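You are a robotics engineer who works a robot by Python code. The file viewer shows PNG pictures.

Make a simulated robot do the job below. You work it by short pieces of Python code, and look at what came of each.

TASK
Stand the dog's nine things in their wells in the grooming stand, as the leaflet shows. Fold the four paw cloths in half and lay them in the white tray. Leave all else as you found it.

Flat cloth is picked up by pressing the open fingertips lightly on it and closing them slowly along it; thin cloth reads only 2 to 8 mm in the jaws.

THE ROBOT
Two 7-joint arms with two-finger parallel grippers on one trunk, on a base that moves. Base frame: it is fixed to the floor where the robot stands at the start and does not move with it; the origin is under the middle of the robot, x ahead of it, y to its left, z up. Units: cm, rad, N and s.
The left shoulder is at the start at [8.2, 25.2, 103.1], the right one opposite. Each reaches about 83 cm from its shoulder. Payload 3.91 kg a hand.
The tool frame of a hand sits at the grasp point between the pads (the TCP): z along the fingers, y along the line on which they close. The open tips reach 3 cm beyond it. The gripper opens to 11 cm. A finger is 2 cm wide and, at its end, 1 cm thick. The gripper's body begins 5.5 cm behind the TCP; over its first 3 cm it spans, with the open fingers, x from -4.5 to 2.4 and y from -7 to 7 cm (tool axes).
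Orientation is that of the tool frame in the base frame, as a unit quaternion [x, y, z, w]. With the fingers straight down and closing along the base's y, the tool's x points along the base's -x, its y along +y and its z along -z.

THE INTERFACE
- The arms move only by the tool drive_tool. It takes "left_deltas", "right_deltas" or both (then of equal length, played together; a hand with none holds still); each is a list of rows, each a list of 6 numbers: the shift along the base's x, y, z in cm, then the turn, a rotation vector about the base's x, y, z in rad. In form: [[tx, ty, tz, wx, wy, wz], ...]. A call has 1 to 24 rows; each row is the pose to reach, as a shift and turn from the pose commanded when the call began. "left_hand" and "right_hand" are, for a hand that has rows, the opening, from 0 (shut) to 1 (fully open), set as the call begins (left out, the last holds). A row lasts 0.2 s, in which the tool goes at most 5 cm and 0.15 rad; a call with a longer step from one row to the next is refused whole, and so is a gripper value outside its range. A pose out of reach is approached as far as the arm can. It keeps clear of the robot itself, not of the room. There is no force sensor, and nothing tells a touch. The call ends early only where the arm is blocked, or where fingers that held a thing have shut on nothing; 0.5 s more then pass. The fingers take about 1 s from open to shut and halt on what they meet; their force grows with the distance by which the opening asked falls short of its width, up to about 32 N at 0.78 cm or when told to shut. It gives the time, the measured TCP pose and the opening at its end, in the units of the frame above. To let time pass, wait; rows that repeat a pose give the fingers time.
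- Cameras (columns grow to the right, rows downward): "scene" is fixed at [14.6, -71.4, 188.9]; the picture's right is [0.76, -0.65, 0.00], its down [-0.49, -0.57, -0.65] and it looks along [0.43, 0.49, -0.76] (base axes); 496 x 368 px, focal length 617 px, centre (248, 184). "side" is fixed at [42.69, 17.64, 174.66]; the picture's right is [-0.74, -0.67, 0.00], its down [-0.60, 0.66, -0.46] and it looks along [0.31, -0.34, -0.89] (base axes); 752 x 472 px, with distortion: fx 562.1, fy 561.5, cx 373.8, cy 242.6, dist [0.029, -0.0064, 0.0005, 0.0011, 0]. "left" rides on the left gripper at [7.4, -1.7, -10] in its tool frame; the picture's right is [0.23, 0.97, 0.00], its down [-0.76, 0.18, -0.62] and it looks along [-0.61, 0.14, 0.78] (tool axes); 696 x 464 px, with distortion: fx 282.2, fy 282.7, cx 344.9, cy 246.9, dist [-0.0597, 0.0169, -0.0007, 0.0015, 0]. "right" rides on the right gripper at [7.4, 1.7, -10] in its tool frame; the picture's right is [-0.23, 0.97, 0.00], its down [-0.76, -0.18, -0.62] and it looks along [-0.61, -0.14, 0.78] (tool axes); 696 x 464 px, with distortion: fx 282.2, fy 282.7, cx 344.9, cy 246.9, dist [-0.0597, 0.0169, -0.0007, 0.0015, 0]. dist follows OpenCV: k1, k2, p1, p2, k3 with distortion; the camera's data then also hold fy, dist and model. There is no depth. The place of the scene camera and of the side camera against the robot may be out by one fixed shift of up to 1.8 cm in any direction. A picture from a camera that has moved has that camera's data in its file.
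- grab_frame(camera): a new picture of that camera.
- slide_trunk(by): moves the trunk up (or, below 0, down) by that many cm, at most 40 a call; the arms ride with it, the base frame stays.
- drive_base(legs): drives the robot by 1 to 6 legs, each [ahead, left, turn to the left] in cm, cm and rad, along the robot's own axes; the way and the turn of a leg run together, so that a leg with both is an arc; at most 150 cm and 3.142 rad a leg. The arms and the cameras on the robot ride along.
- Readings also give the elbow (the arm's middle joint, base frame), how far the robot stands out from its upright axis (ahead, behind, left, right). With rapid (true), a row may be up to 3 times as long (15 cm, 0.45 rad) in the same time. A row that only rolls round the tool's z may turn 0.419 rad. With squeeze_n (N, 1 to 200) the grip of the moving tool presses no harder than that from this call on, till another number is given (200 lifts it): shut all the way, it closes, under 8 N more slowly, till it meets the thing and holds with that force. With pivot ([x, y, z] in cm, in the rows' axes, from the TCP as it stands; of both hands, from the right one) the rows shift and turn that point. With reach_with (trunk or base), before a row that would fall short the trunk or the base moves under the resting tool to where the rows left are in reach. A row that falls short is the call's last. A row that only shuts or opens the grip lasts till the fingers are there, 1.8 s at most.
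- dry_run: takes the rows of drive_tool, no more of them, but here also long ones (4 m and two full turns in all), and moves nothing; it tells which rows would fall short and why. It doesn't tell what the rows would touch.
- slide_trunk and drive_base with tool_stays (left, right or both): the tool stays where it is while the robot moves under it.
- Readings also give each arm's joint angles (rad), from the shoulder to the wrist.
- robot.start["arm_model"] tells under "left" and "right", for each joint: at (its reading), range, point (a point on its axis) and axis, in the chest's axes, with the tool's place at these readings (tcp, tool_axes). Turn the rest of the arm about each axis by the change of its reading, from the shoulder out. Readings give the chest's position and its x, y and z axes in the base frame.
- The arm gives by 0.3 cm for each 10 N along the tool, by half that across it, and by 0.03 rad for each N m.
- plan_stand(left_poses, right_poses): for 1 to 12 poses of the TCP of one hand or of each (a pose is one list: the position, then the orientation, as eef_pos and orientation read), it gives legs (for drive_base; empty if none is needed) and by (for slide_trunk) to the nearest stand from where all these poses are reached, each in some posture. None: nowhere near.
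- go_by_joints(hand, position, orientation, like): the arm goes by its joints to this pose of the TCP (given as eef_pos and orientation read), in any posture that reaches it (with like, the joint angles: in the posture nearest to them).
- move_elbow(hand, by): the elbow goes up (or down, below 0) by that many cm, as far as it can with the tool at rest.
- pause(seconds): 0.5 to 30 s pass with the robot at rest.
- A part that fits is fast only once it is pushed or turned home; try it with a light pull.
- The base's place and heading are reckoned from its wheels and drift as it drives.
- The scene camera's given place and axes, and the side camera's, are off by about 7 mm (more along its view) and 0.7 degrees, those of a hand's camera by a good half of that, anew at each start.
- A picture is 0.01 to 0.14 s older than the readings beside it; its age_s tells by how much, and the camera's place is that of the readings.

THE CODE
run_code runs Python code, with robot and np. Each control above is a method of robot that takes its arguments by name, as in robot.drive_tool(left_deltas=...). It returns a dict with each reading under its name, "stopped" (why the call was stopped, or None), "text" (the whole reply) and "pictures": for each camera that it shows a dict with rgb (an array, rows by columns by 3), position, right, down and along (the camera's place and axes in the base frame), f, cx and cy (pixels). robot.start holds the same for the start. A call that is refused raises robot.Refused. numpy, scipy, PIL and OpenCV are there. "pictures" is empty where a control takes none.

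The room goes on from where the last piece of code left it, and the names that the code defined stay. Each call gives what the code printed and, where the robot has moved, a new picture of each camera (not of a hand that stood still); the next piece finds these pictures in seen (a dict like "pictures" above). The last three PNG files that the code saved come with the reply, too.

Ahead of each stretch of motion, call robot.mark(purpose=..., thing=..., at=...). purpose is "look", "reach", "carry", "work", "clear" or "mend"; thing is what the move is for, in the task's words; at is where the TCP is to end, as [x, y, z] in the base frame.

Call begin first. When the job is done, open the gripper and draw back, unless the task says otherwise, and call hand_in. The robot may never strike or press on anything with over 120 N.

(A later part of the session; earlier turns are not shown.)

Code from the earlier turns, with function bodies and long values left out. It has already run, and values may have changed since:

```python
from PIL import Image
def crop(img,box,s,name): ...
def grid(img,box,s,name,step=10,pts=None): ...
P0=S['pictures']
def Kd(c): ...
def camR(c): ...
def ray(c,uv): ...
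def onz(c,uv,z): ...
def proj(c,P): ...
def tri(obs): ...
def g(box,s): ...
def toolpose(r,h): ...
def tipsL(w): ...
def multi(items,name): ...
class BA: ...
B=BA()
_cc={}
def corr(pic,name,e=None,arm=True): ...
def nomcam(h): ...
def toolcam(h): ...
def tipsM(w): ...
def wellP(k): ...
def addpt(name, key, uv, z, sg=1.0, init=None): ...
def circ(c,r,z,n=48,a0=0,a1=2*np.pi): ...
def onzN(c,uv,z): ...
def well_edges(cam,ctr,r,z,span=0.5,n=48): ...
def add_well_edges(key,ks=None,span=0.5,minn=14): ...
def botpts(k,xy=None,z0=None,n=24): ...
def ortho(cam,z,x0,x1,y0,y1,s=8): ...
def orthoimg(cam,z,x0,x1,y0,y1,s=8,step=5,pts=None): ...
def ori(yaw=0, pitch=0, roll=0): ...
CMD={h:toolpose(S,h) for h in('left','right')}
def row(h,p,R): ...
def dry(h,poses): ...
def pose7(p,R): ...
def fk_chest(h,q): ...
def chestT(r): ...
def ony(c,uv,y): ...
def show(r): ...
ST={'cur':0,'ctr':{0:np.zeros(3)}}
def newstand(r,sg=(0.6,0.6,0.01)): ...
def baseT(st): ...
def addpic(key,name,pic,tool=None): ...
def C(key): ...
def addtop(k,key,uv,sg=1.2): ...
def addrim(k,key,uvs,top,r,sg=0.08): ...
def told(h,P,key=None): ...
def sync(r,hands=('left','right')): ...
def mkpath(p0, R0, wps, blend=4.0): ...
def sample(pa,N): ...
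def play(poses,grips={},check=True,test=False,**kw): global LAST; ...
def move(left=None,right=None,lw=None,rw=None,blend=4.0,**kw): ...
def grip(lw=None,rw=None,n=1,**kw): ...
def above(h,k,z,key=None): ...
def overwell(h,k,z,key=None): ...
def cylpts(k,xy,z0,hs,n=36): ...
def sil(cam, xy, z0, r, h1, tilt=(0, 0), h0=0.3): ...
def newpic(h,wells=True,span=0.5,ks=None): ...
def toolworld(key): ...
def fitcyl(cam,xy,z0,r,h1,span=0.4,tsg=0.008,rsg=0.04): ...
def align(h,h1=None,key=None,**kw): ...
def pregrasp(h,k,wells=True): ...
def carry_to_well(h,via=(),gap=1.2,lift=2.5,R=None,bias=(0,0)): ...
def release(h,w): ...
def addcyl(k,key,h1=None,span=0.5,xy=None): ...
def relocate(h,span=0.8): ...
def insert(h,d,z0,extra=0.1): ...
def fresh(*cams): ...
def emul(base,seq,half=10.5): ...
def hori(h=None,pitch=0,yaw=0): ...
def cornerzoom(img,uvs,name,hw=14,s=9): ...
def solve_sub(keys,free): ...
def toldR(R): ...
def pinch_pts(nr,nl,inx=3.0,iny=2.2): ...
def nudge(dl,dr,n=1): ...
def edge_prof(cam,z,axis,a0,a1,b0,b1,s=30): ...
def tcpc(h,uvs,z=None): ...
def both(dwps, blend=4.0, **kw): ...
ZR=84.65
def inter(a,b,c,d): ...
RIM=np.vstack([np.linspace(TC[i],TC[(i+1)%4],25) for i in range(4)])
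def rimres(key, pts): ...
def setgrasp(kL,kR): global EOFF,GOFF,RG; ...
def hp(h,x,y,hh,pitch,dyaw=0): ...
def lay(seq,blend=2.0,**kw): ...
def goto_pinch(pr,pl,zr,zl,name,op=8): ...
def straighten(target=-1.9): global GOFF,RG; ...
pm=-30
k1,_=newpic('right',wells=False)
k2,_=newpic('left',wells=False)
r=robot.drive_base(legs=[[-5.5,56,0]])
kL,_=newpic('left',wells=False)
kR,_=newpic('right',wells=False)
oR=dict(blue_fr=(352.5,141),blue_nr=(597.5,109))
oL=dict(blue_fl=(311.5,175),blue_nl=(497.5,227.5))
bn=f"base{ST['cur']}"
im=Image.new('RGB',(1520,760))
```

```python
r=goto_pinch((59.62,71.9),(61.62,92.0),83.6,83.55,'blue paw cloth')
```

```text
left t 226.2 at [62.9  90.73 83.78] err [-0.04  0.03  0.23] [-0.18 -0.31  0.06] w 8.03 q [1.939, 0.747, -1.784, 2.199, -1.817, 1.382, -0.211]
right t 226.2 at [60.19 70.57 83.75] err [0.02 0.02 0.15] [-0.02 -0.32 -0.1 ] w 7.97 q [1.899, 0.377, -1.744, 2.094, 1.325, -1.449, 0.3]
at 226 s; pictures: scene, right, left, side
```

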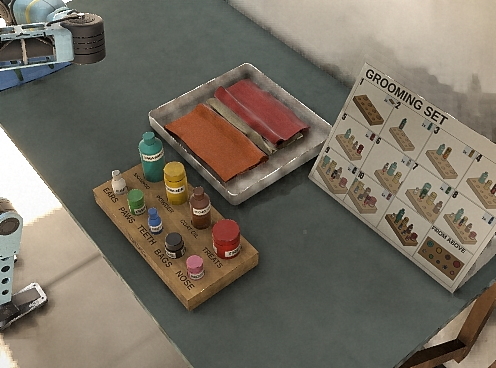

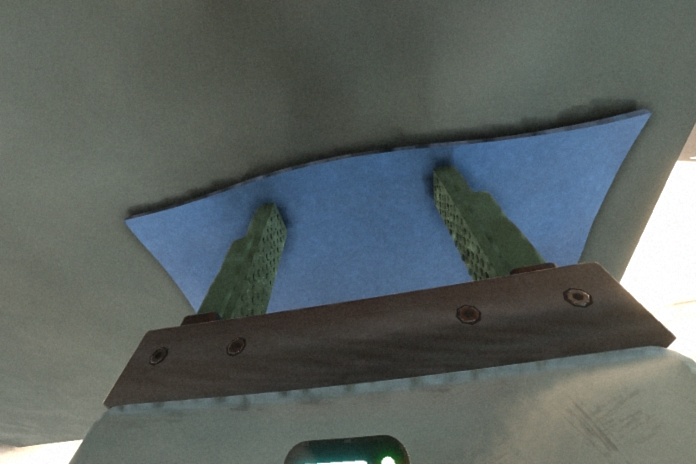

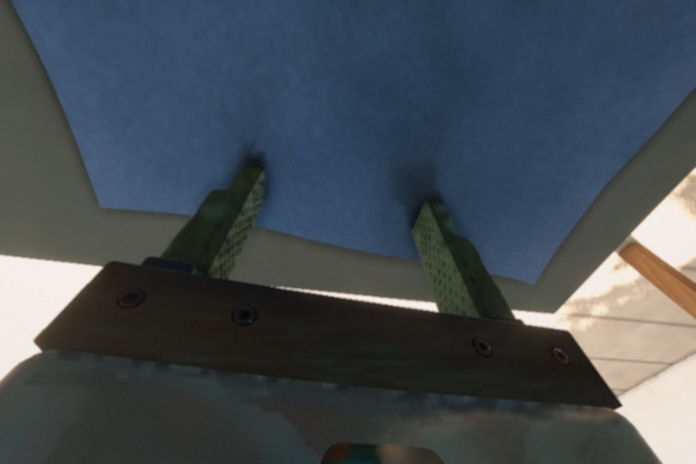

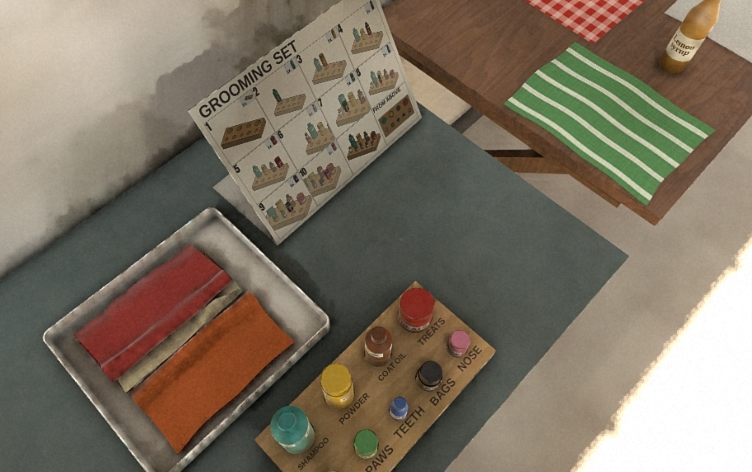

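```python
tcpc('right',[(124,222),(652,112)]);tcpc('left',[(101,207),(535,283)])
robot.mark(purpose='work',thing='blue paw cloth',at=CMD['right'][0].tolist())
r=grip(lw=0,rw=0,squeeze_n=7.5)
```

```text
right tcp [59.61 71.96 83.7 ] pts [[72.66, 68.87], [45.83, 71.65]] mid-tcp [-0.36 -1.7 ] len 26.97
left tcp [61.64 92.02 83.8 ] pts [[74.8, 93.79], [48.41, 96.2]] mid-tcp [-0.04  2.97] len 26.5
left t 232.1 at [63.03 90.67 83.77] err [ 0.09 -0.03  0.22] [-0.19 -0.47 -0.1 ] w 1.3 q [1.936, 0.744, -1.778, 2.196, -1.82, 1.389, -0.215]
right t 232.1 at [60.19 70.58 83.75] err [0.02 0.03 0.15] [ 0.22 -0.42 -0.1 ] w 1.49 q [1.895, 0.38, -1.738, 2.098, 1.321, -1.45, 0.302]
at 232 s; pictures: scene, right, left, side
```

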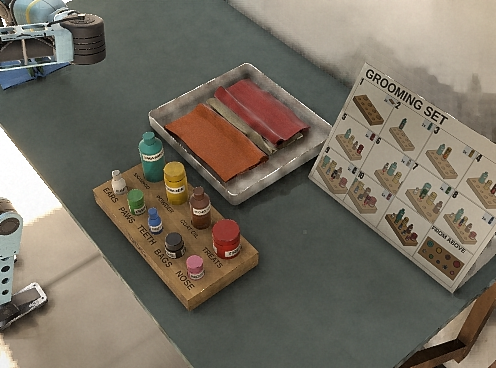

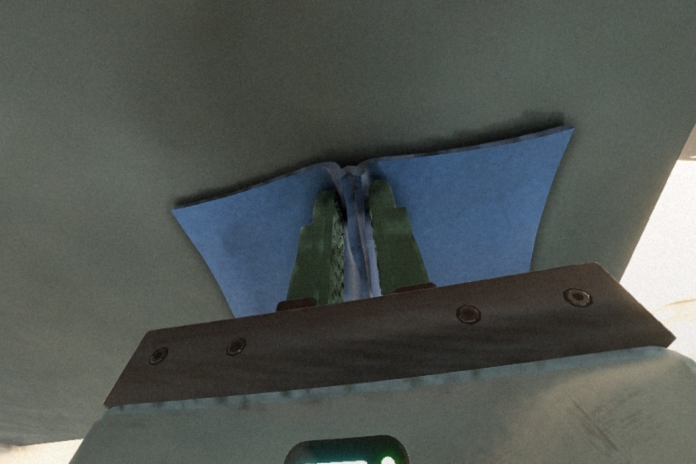

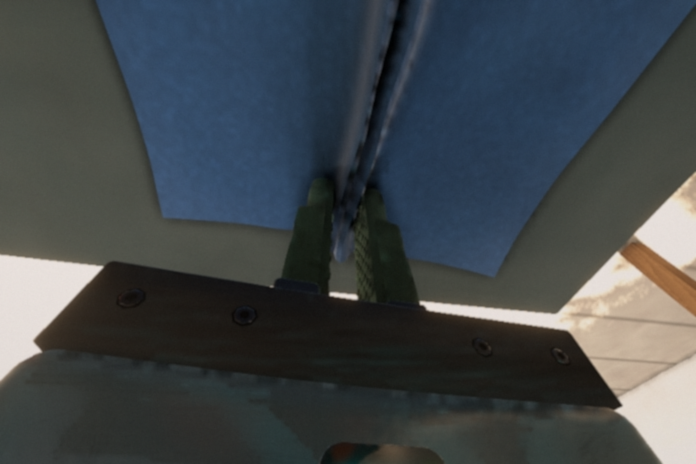

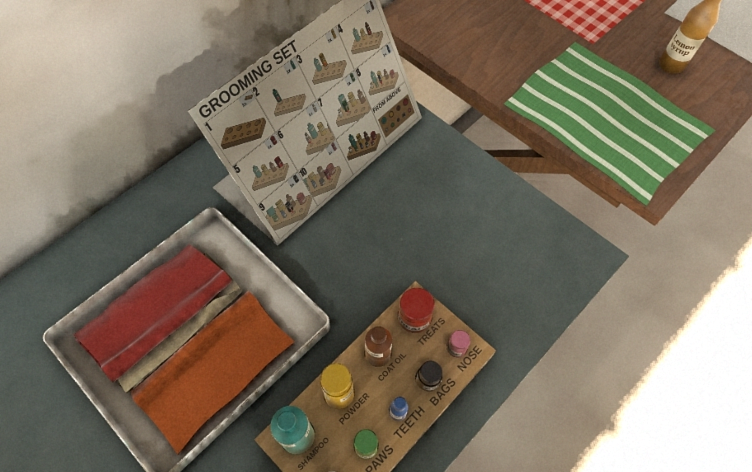

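```python
tcpc('right',[(171.5,210),(574.5,128)]);tcpc('left',[(163,216.5),(495,276)])
robot.mark(purpose='carry',thing='blue paw cloth',at=[83,7,87.5])
r=both([((0,0,1),None,0.5),((0,0,13),None,2.2),((10,-3,16.5),None,2.2)],squeeze_n=18,blend=[0.3,4])
assert min(r['left_width'],r['right_width'])>0.4
```

```text
right tcp [59.61 71.97 83.7 ] pts [[69.41, 69.17], [49.03, 71.38]] mid-tcp [-0.39 -1.69] len 20.5
left tcp [61.78 91.97 83.79] pts [[71.65, 93.98], [51.58, 95.92]] mid-tcp [-0.16  2.98] len 20.17
left t 235.2 at [ 72.92  87.75 100.06] err [-0.02  0.05  0.01] [0.01 0.16 0.06] w 0.74 q [2.208, 0.583, -1.573, 1.82, -1.424, 1.62, -0.454]
right t 235.2 at [ 70.18  67.59 100.15] err [0.01 0.04 0.05] [ 0.01  0.16 -0.1 ] w 0.79 q [2.15, 0.443, -1.492, 1.836, 1.688, -1.663, -0.044]
at 235 s; pictures: scene, right, left, side
```

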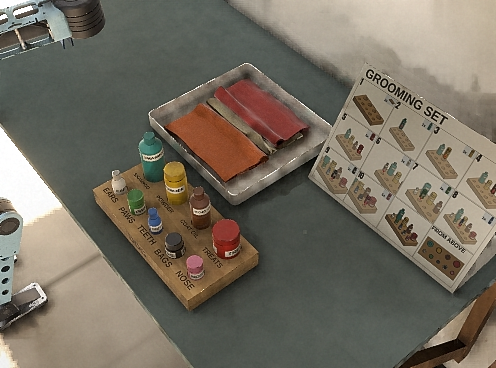

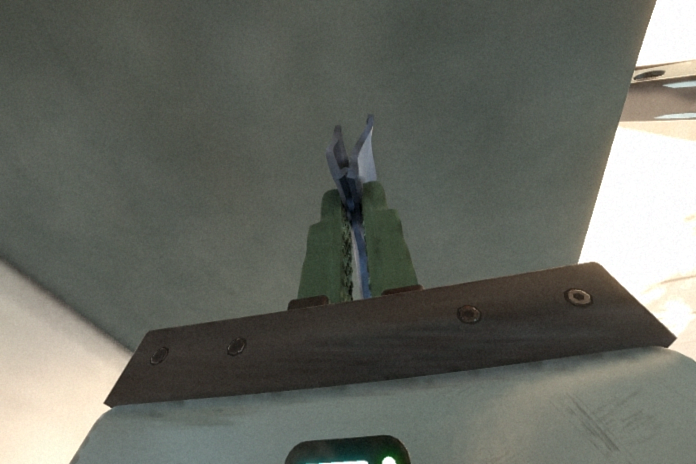

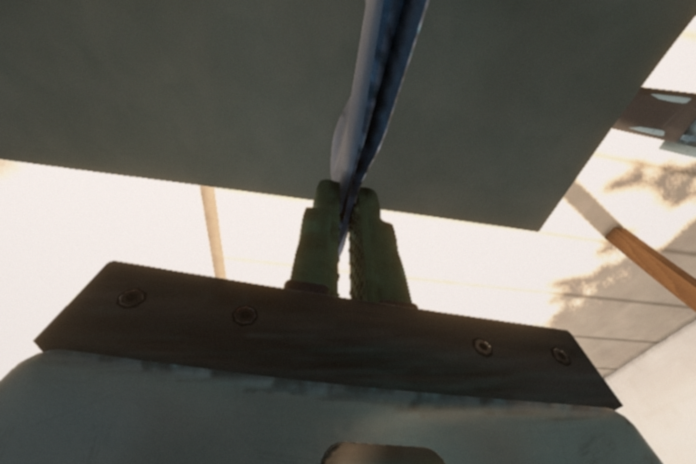

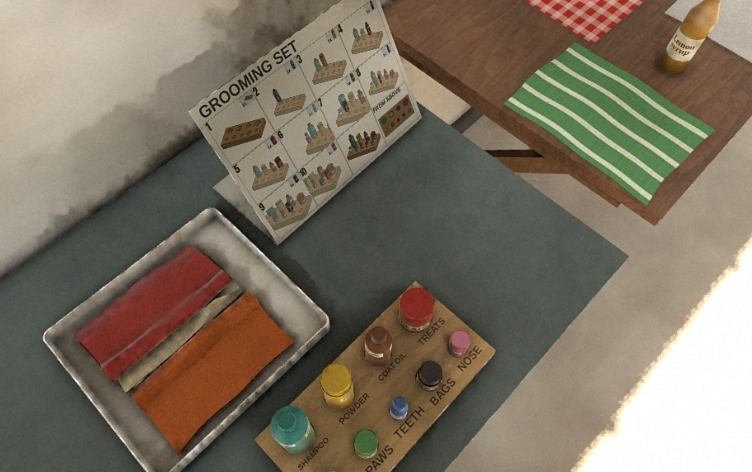

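```python
r=robot.drive_base(legs=[[4.3,-55.3,0]]);show(r);LAST=r;sync(r);newstand(r,(0.9,0.9,0.015))
```

```text
{'stopped': None, 't': 243.2, 'left_eef_pos': [76.46, 32.27, 100.02], 'left_orientation': [-0.657, 0.754, 0.001, -0.001], 'left_width': 0.74, 'left_joint angles': [2.208, 0.581, -1.573, 1.819, -1.424, 1.62, -0.452], 'right_eef_pos': [73.6, 12.18, 100.09], 'right_orientation': [-0.655, 0.755, 0.002, 0.001], 'right_width': 0.79, 'right_joint angles': [2.15, 0.447, -1.491, 1.838, 1.688, -1.662, -0.044], 'trunk travel left (down, up)': [-39.0, 12.4], 'robot x, y, heading': [28.04, 19.68, -0.017], 'stands out': [54.0, 29.0, 47.0, 43.0], 'chest position': [32.69, 19.97, 113.56]}
at 243 s; pictures: scene, right, left, side
```

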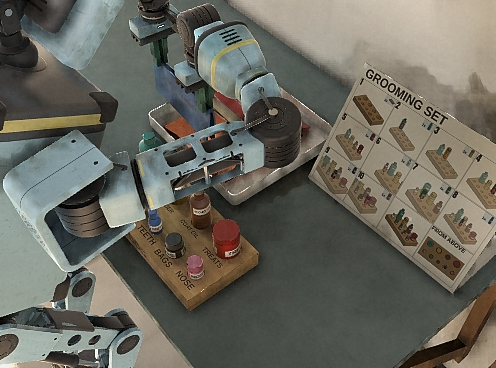

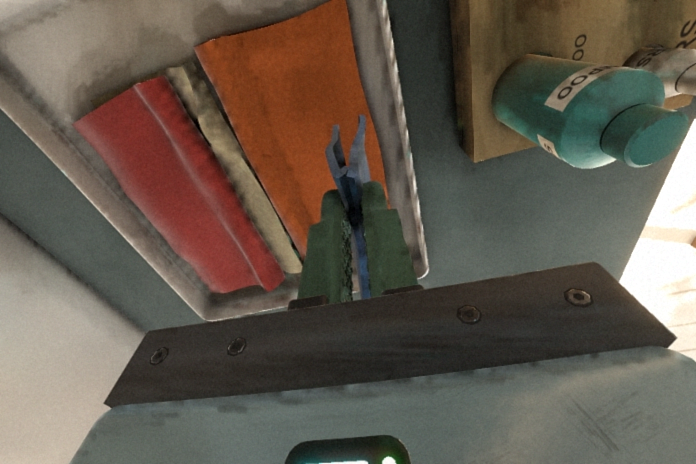

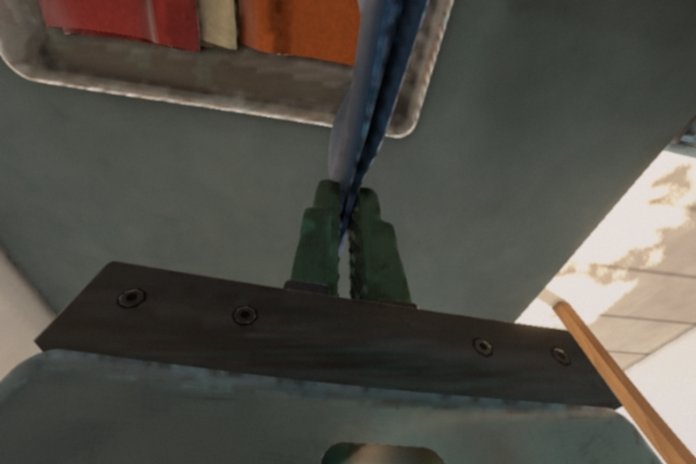

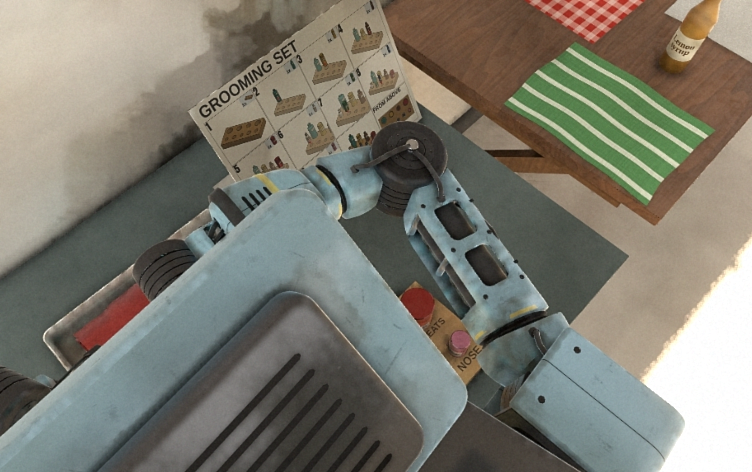

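```python
kL,_=newpic('left',wells=False);kR,_=newpic('right',wells=False)
addpt('c_fl',kR,np.array((473,162.5)),'zs',1.5)
rimres(kL,[(3,(100,93)),(3,(300,124)),(2,(434,68))]);rimres(kR,[(2,(390,30)),(2,(422,220)),(0,(100,213)),(0,(185,302))])
bn=f"base{ST['cur']}";solve_sub([kL,kR],[bn,'e_'+kL,'e_'+kR]);print(B.p[bn].round(3).tolist());_cc.clear()
im=Image.new('RGB',(1400,700));im.paste(orthoimg(C(kR),ZR,62,112,-5,45,14,pts=RIM),(0,0));im.paste(orthoimg(C(kL),ZR,62,112,-5,45,14,pts=RIM),(700,0));im.save('a.png')
setgrasp(kL,kR);straighten()
print([onz(C(kR),uv,87) for uv in[(337,126),(362,115)]],toolworld(kR)[0])
seqA=[(74.6,17.2,15.7,-5,2.2),(73.6,17.2,12.4,-14,1.3)]
seqB=[(73.1,17.2,11.0,-17,0.8),(74.6,17.2,9.7,-20,1.0),(77.2,17.2,7.7,pm*0.85,1.1),(79.9,17.2,5.5,pm,1.1),(82.0,17.2,3.9,pm,1.0)]
seqC=[(85,17.2,7.5,pm,1.5),(85.5,17.2,11.5,-15,3),(78,21,19,0,3.5)]
lay(seqA+seqB+seqC,test=True)
```

```text
cost 6.2 n 24 {}
[1.185, 0.454, 0.037]
mid [76.08 24.38 99.92] half [1.09 9.9  0.09]
turn 4.375981139644566
[array([75.7, 12.9, 87. ]), array([73.61, 12.75, 87.  ])] [74.99 14.48 99.83]
32 rows: every row is in reach
at 244 s; pictures: scene, side, a.png
```

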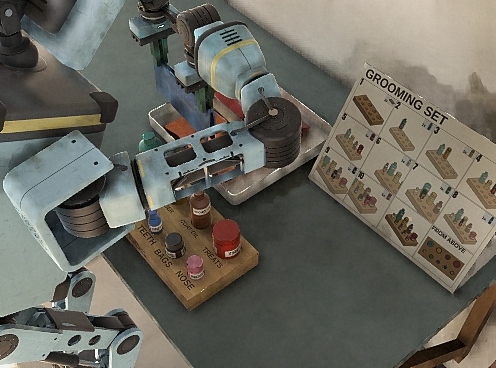

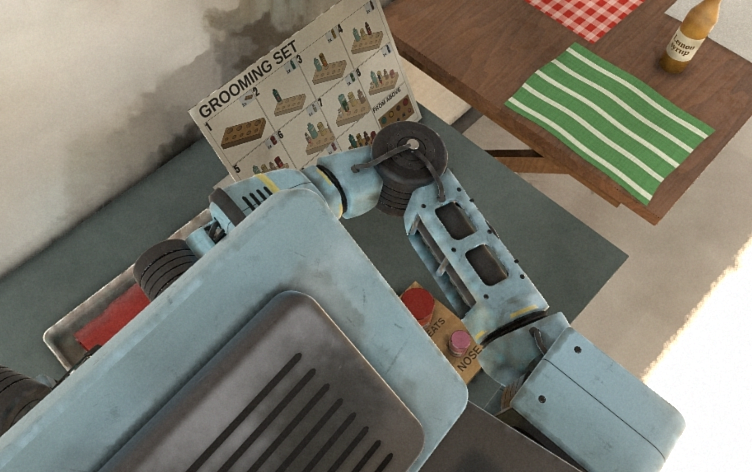

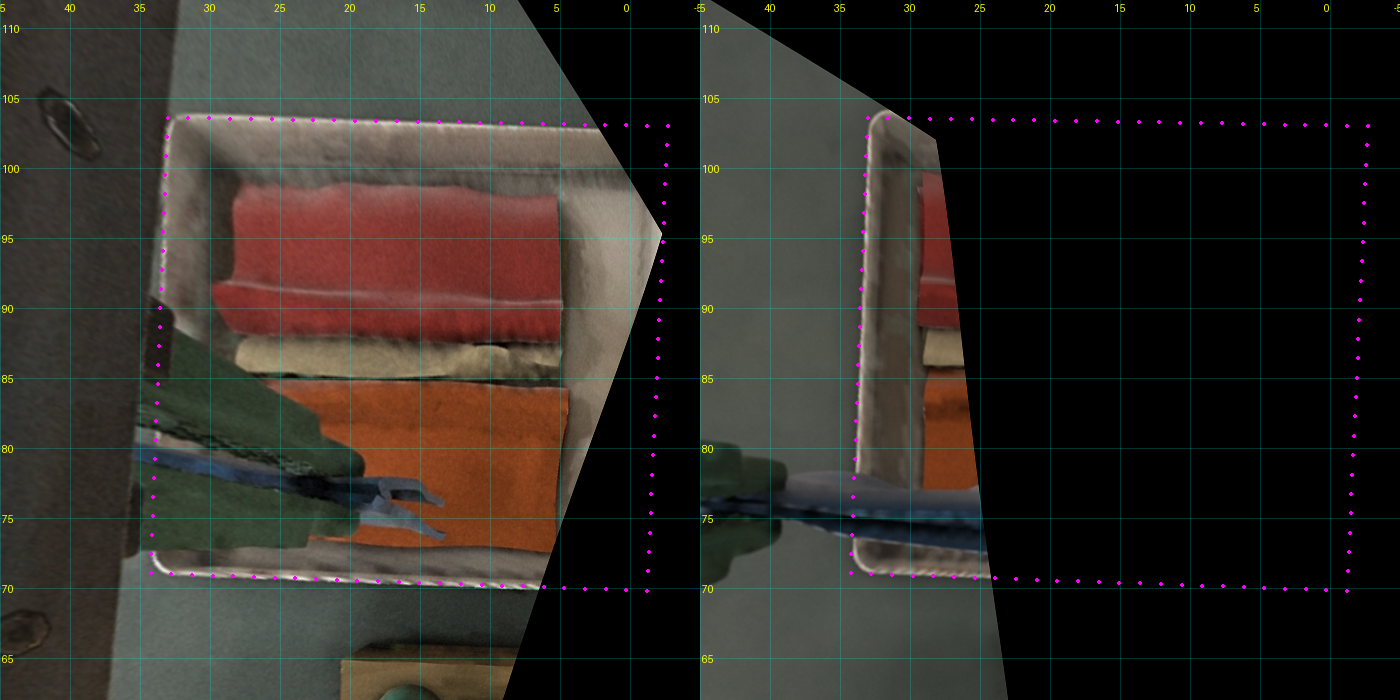

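```python
r=lay(seqA+seqB,blend=[2,0.8,0.8,1.5,1.5,1.5])
fresh('left','right');multi([(seen['right']['rgb'],(280,70,500,310),4,None),(seen['left']['rgb'],(280,0,560,310),2.8,None)],'a.png')
```

```text
left t 249.2 at [82.8  24.92 87.83] err [-0.07 -0.03 -0.  ] [ 0.04 -0.24  0.12] w 0.72 q [1.932, 0.051, -1.63, 0.775, -1.253, 1.824, -0.862]
right t 249.2 at [81.47  4.67 87.95] err [-0.01 -0.02  0.05] [-0.06 -0.14  0.38] w 0.77 q [1.906, 0.319, -1.564, 1.054, 1.82, -1.857, -0.75]
at 249 s; pictures: scene, right, left, side, a.png
```

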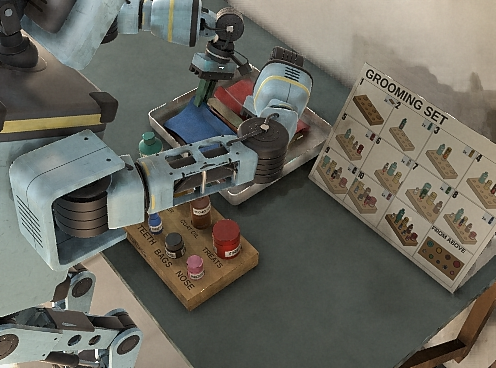

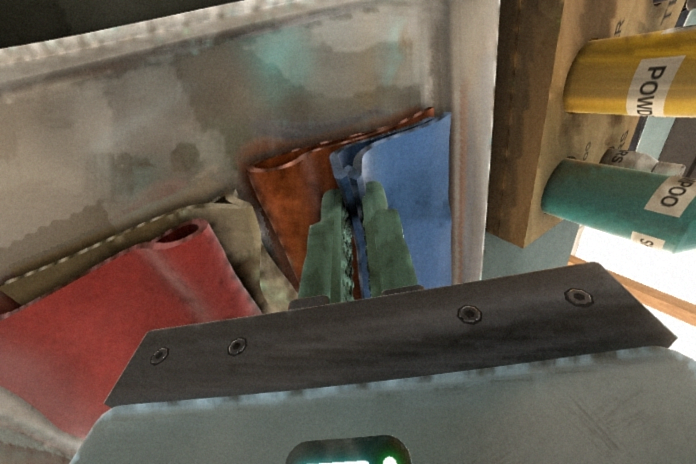

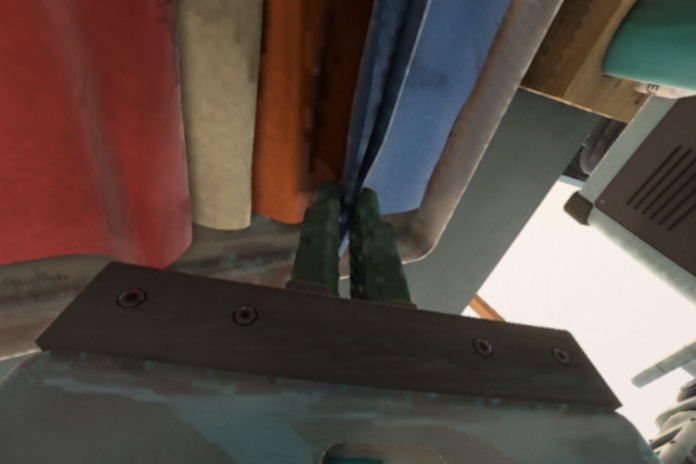

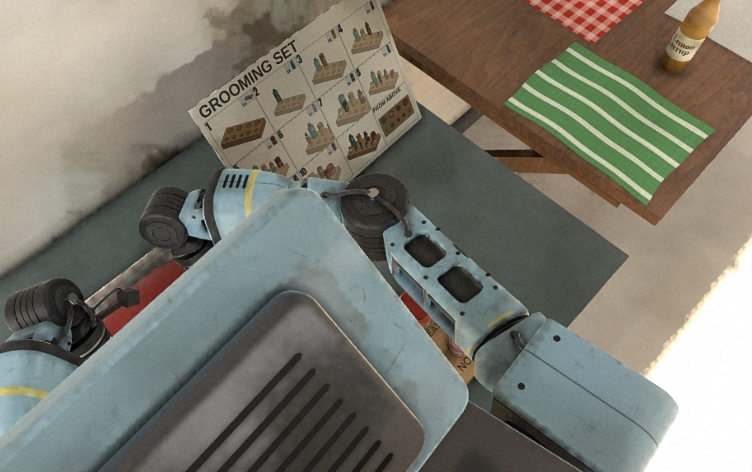

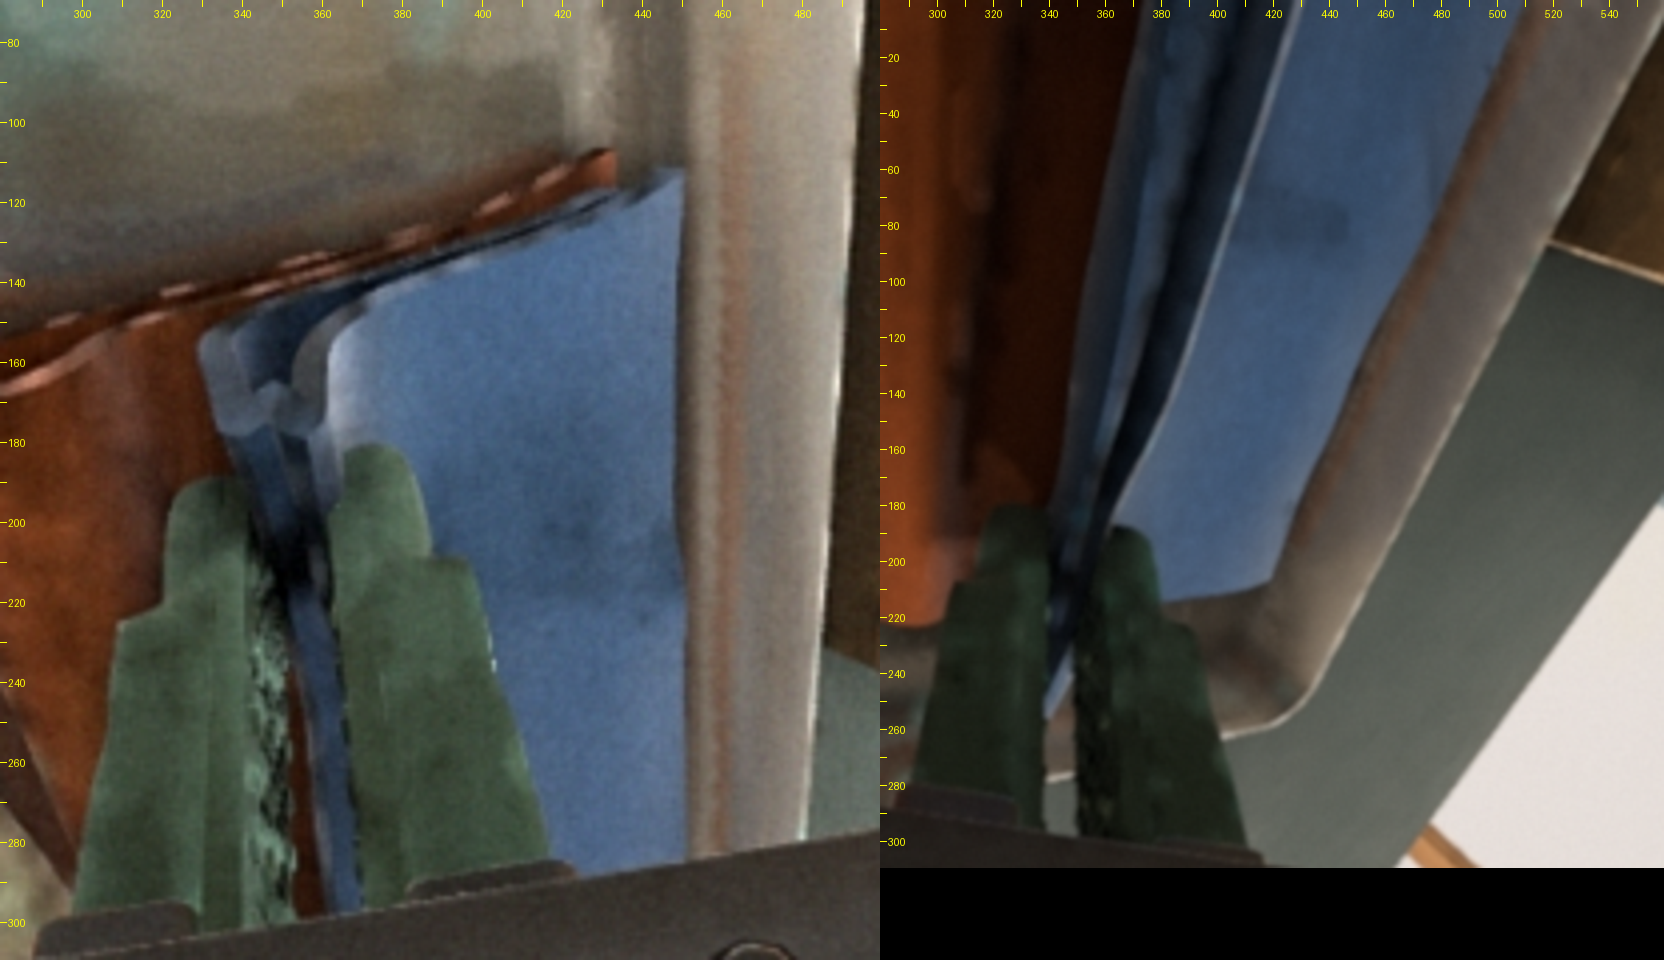

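```python
robot.mark(purpose='clear',thing='blue paw cloth',at=[78,10,103])
r=grip(lw=3.4,rw=3.4)
r=lay(seqC,blend=2.5)
fresh('left','right')
k1,_=newpic('right',wells=False);k2,_=newpic('left',wells=False);_cc.clear()
im=Image.new('RGB',(1520,740));im.paste(orthoimg(C(k1),83,68,105,-3,35,20),(0,0));im.paste(orthoimg(C(k2),83,68,105,-3,35,20),(760,0));im.save('a.png')
multi([(seen['right']['rgb'],(110,20,440,320),3,None)],'b.png')
```

```text
left t 249.7 at [82.8  24.94 87.83] err [-0.07 -0.01 -0.  ] [ 0.2  -0.25  0.08] w 3.42 q [1.932, 0.051, -1.63, 0.777, -1.253, 1.822, -0.862]
right t 249.7 at [81.43  4.63 87.94] err [-0.05 -0.06  0.04] [-0.06 -0.14  0.38] w 3.37 q [1.904, 0.323, -1.564, 1.059, 1.82, -1.855, -0.749]
left t 252.4 at [ 77.44  28.92 103.36] err [-0.07  0.03  0.02] [-0.32  0.01  0.25] w 3.42 q [2.286, 0.473, -1.583, 1.707, -1.349, 1.632, -0.374]
right t 252.4 at [ 76.08   8.55 103.46] err [-0.04 -0.08  0.05] [ 0.   -0.01  0.01] w 3.37 q [2.208, 0.515, -1.473, 1.766, 1.74, -1.71, -0.25]
at 252 s; pictures: scene, right, left, side, a.png, b.png
```

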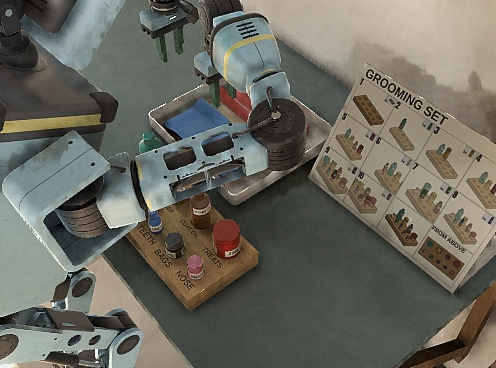

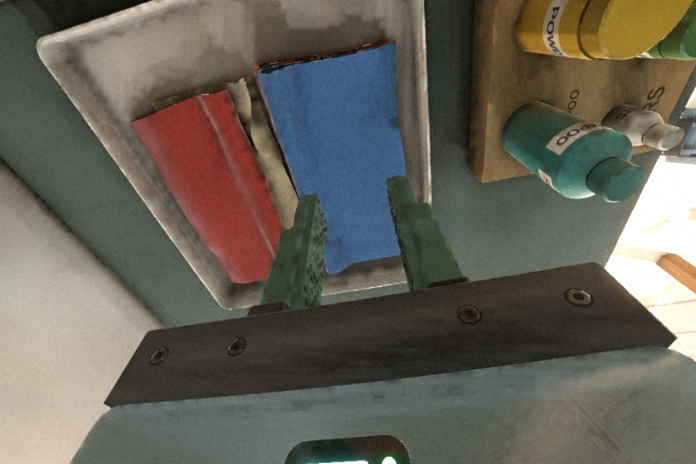

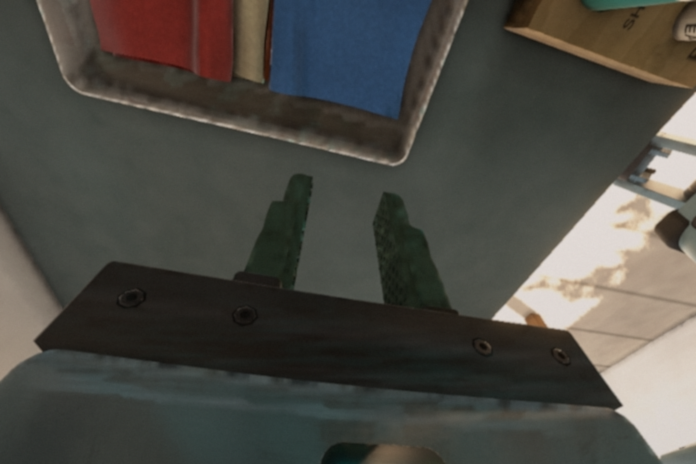

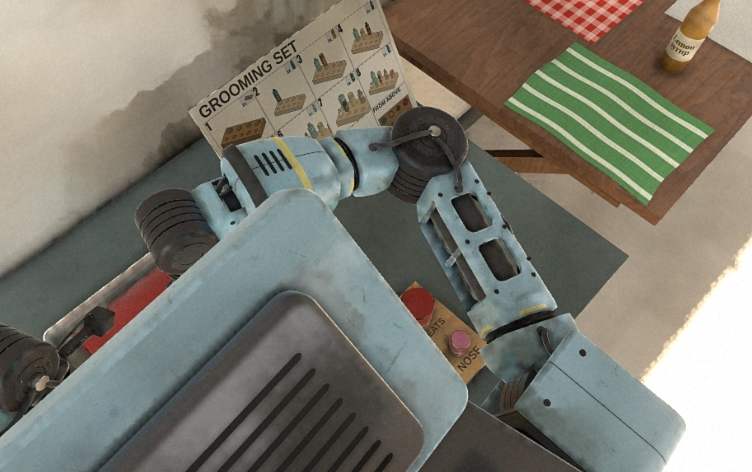

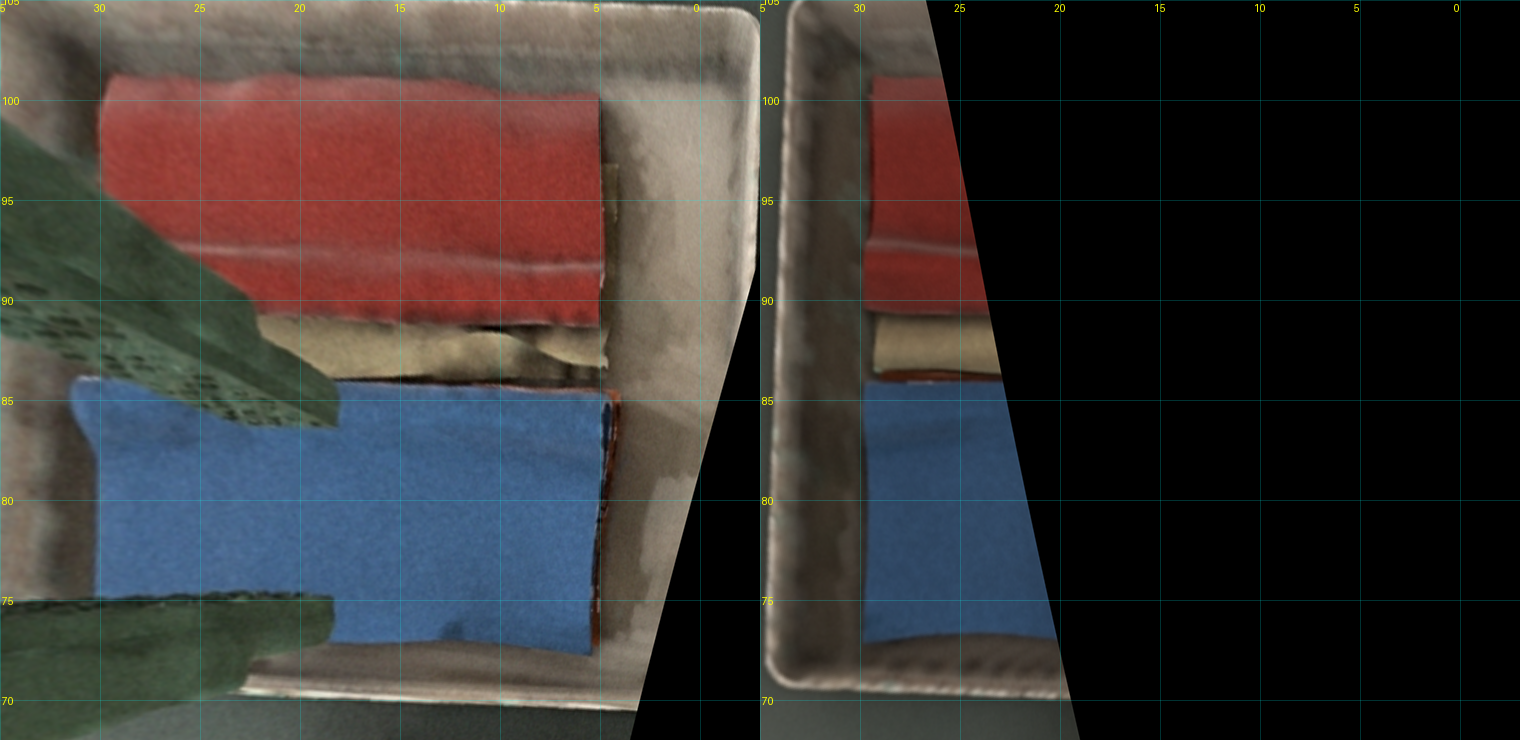

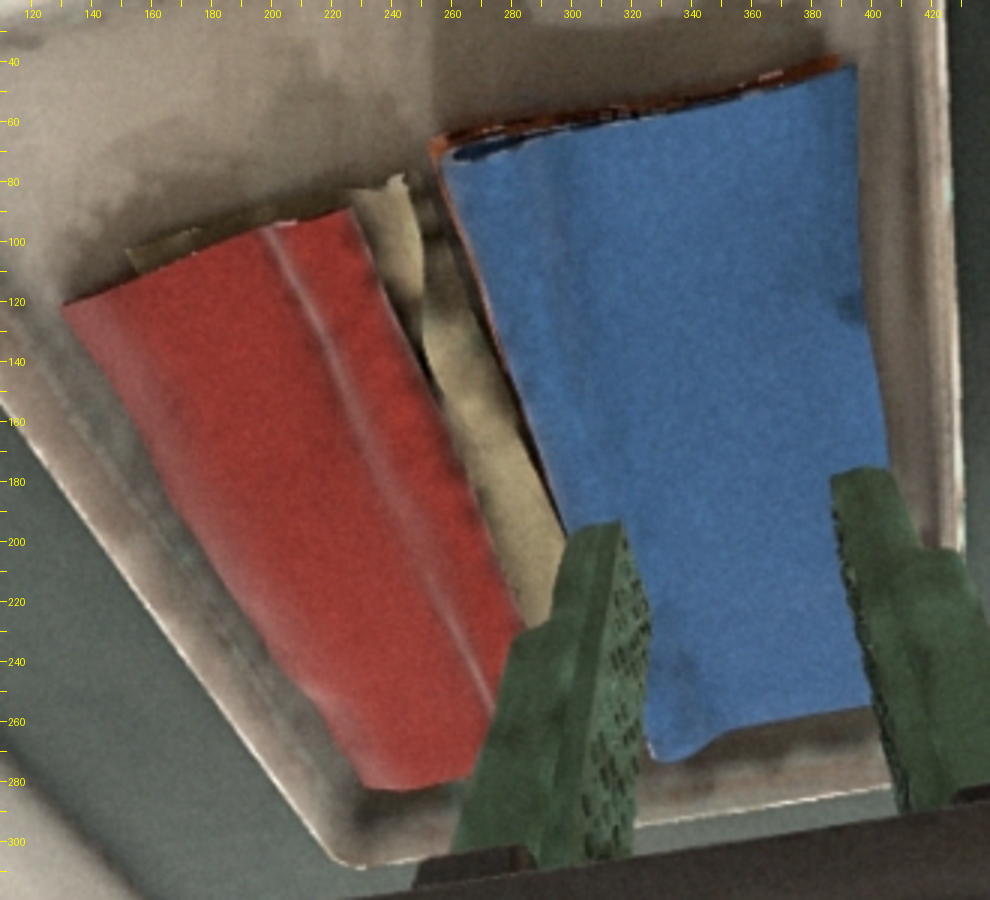

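```python
robot.mark(purpose='clear',thing='white tray',at=[41,9,106])
r=both([((-2,0,3),None,2)],lw=11,rw=11)
r=robot.drive_base(legs=[[-33,0,0]]);show(r);LAST=r;sync(r)
fresh('scene','side')
multi([(seen['side']['rgb'],(30,195,510,472),3,None)],'a.png')
multi([(seen['scene']['rgb'],(80,50,345,320),4.5,None)],'b.png')
a0=P0['side']['rgb'].astype(float);a1=seen['side']['rgb'].astype(float);s0=P0['scene']['rgb'].astype(float);s1=seen['scene']['rgb'].astype(float)
im=Image.new('RGB',(1248,472));im.paste(Image.fromarray(((a0+a1)/2).astype('u1')),(0,0));im.paste(Image.fromarray(((s0+s1)/2).astype('u1')),(752,0));im.save('c.png')
```

```text
left t 253.4 at [ 75.43  28.89 106.38] err [-0.08  0.    0.04] [-0.   -0.32  0.  ] w 11.0 q [2.335, 0.483, -1.545, 1.756, -1.299, 1.677, -0.328]
right t 253.4 at [ 74.03   8.59 106.43] err [-0.09 -0.04  0.02] [-0.08 -0.09  0.17] w 11.0 q [2.251, 0.524, -1.429, 1.815, 1.799, -1.756, -0.195]
{'stopped': None, 't': 255.9, 'left_eef_pos': [42.91, 28.8, 106.39], 'left_orientation': [-0.682, 0.731, 0.0, 0.0], 'left_width': 11.0, 'left_joint angles': [2.335, 0.483, -1.545, 1.752, -1.297, 1.679, -0.33], 'right_eef_pos': [41.32, 8.53, 106.45], 'right_orientation': [-0.681, 0.733, 0.001, 0.001], 'right_width': 11.0, 'right_joint angles': [2.251, 0.524, -1.429, 1.813, 1.799, -1.756, -0.197], 'trunk travel left (down, up)': [-39.0, 12.4], 'robot x, y, heading': [-4.94, 20.32, -0.023], 'stands out': [54.0, 30.0, 44.0, 46.0], 'chest position': [-0.01, 20.26, 113.57]}
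at 256 s; pictures: scene, right, left, side, a.png, b.png, c.png
```

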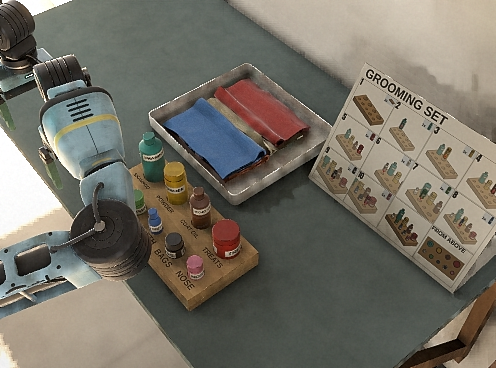

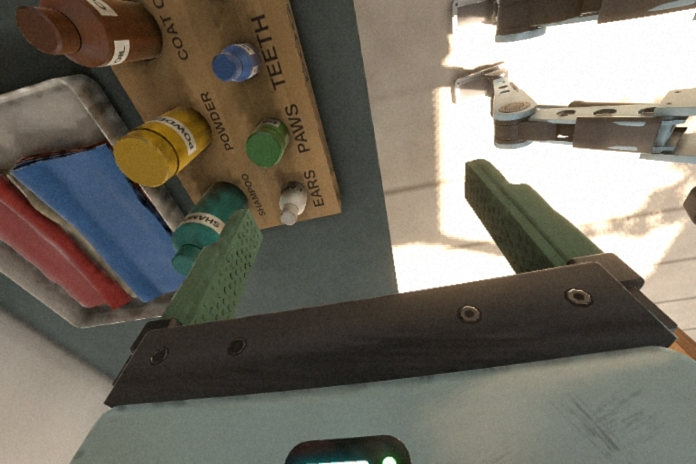

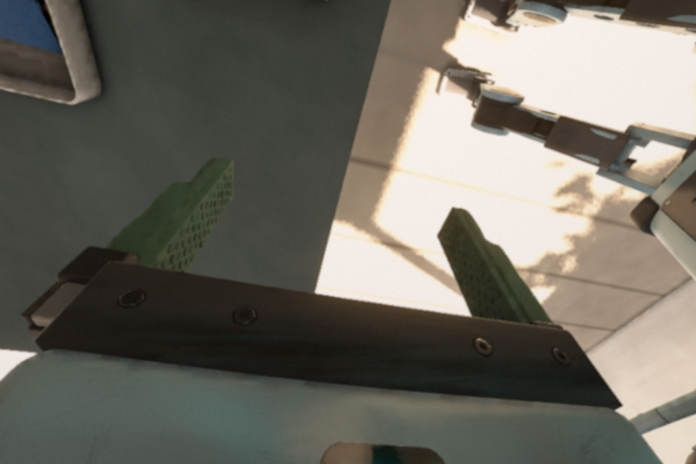

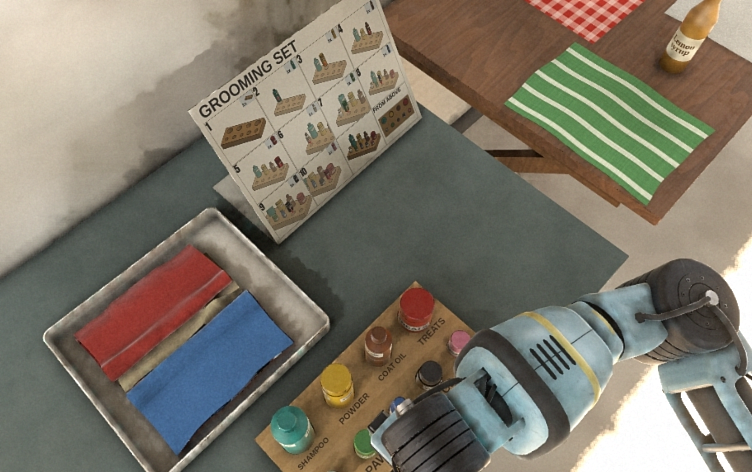

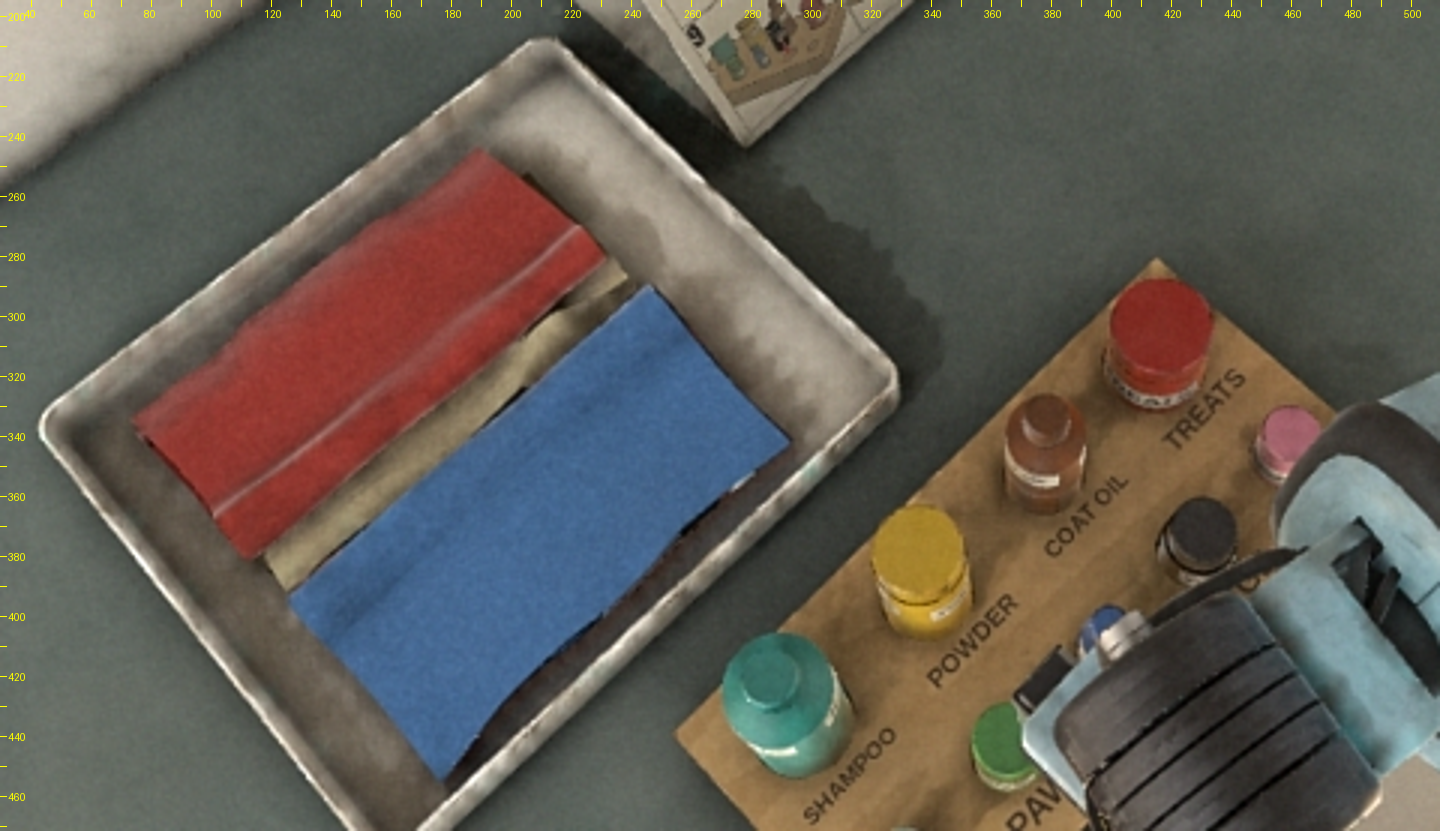

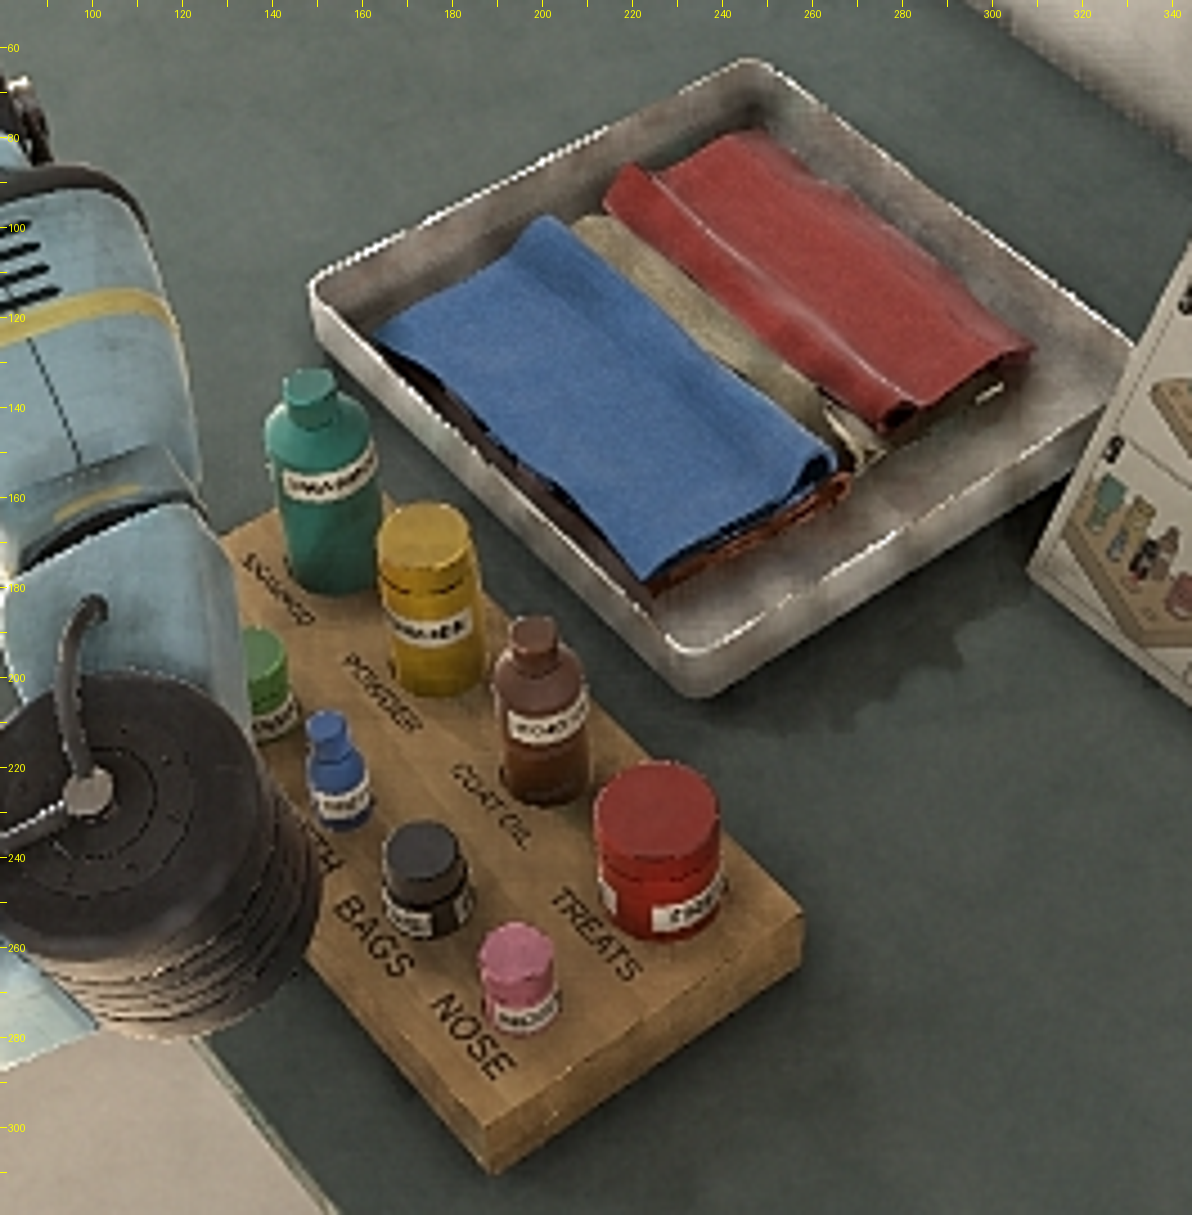

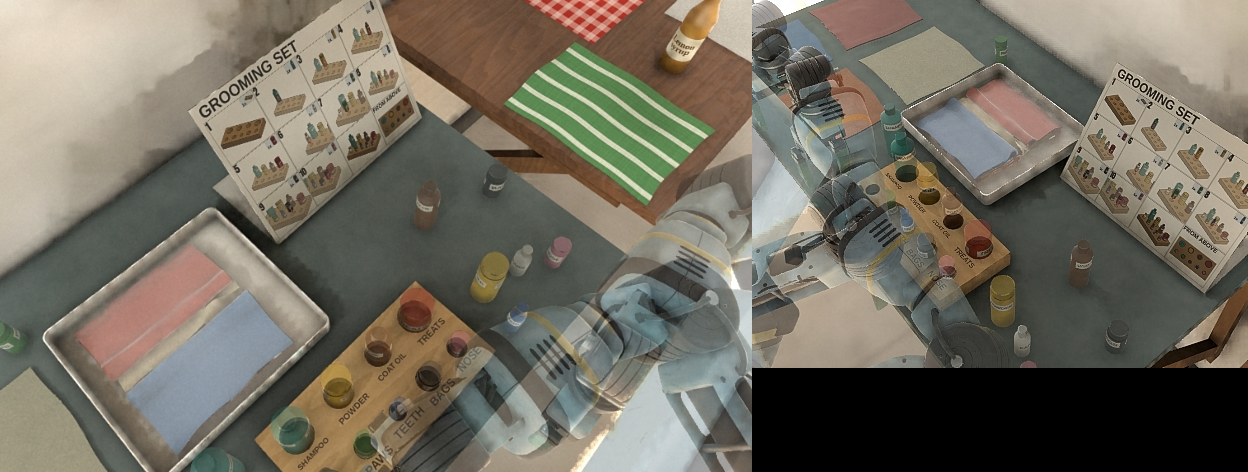

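Request:
hand_in()

```text
Handed in.
```

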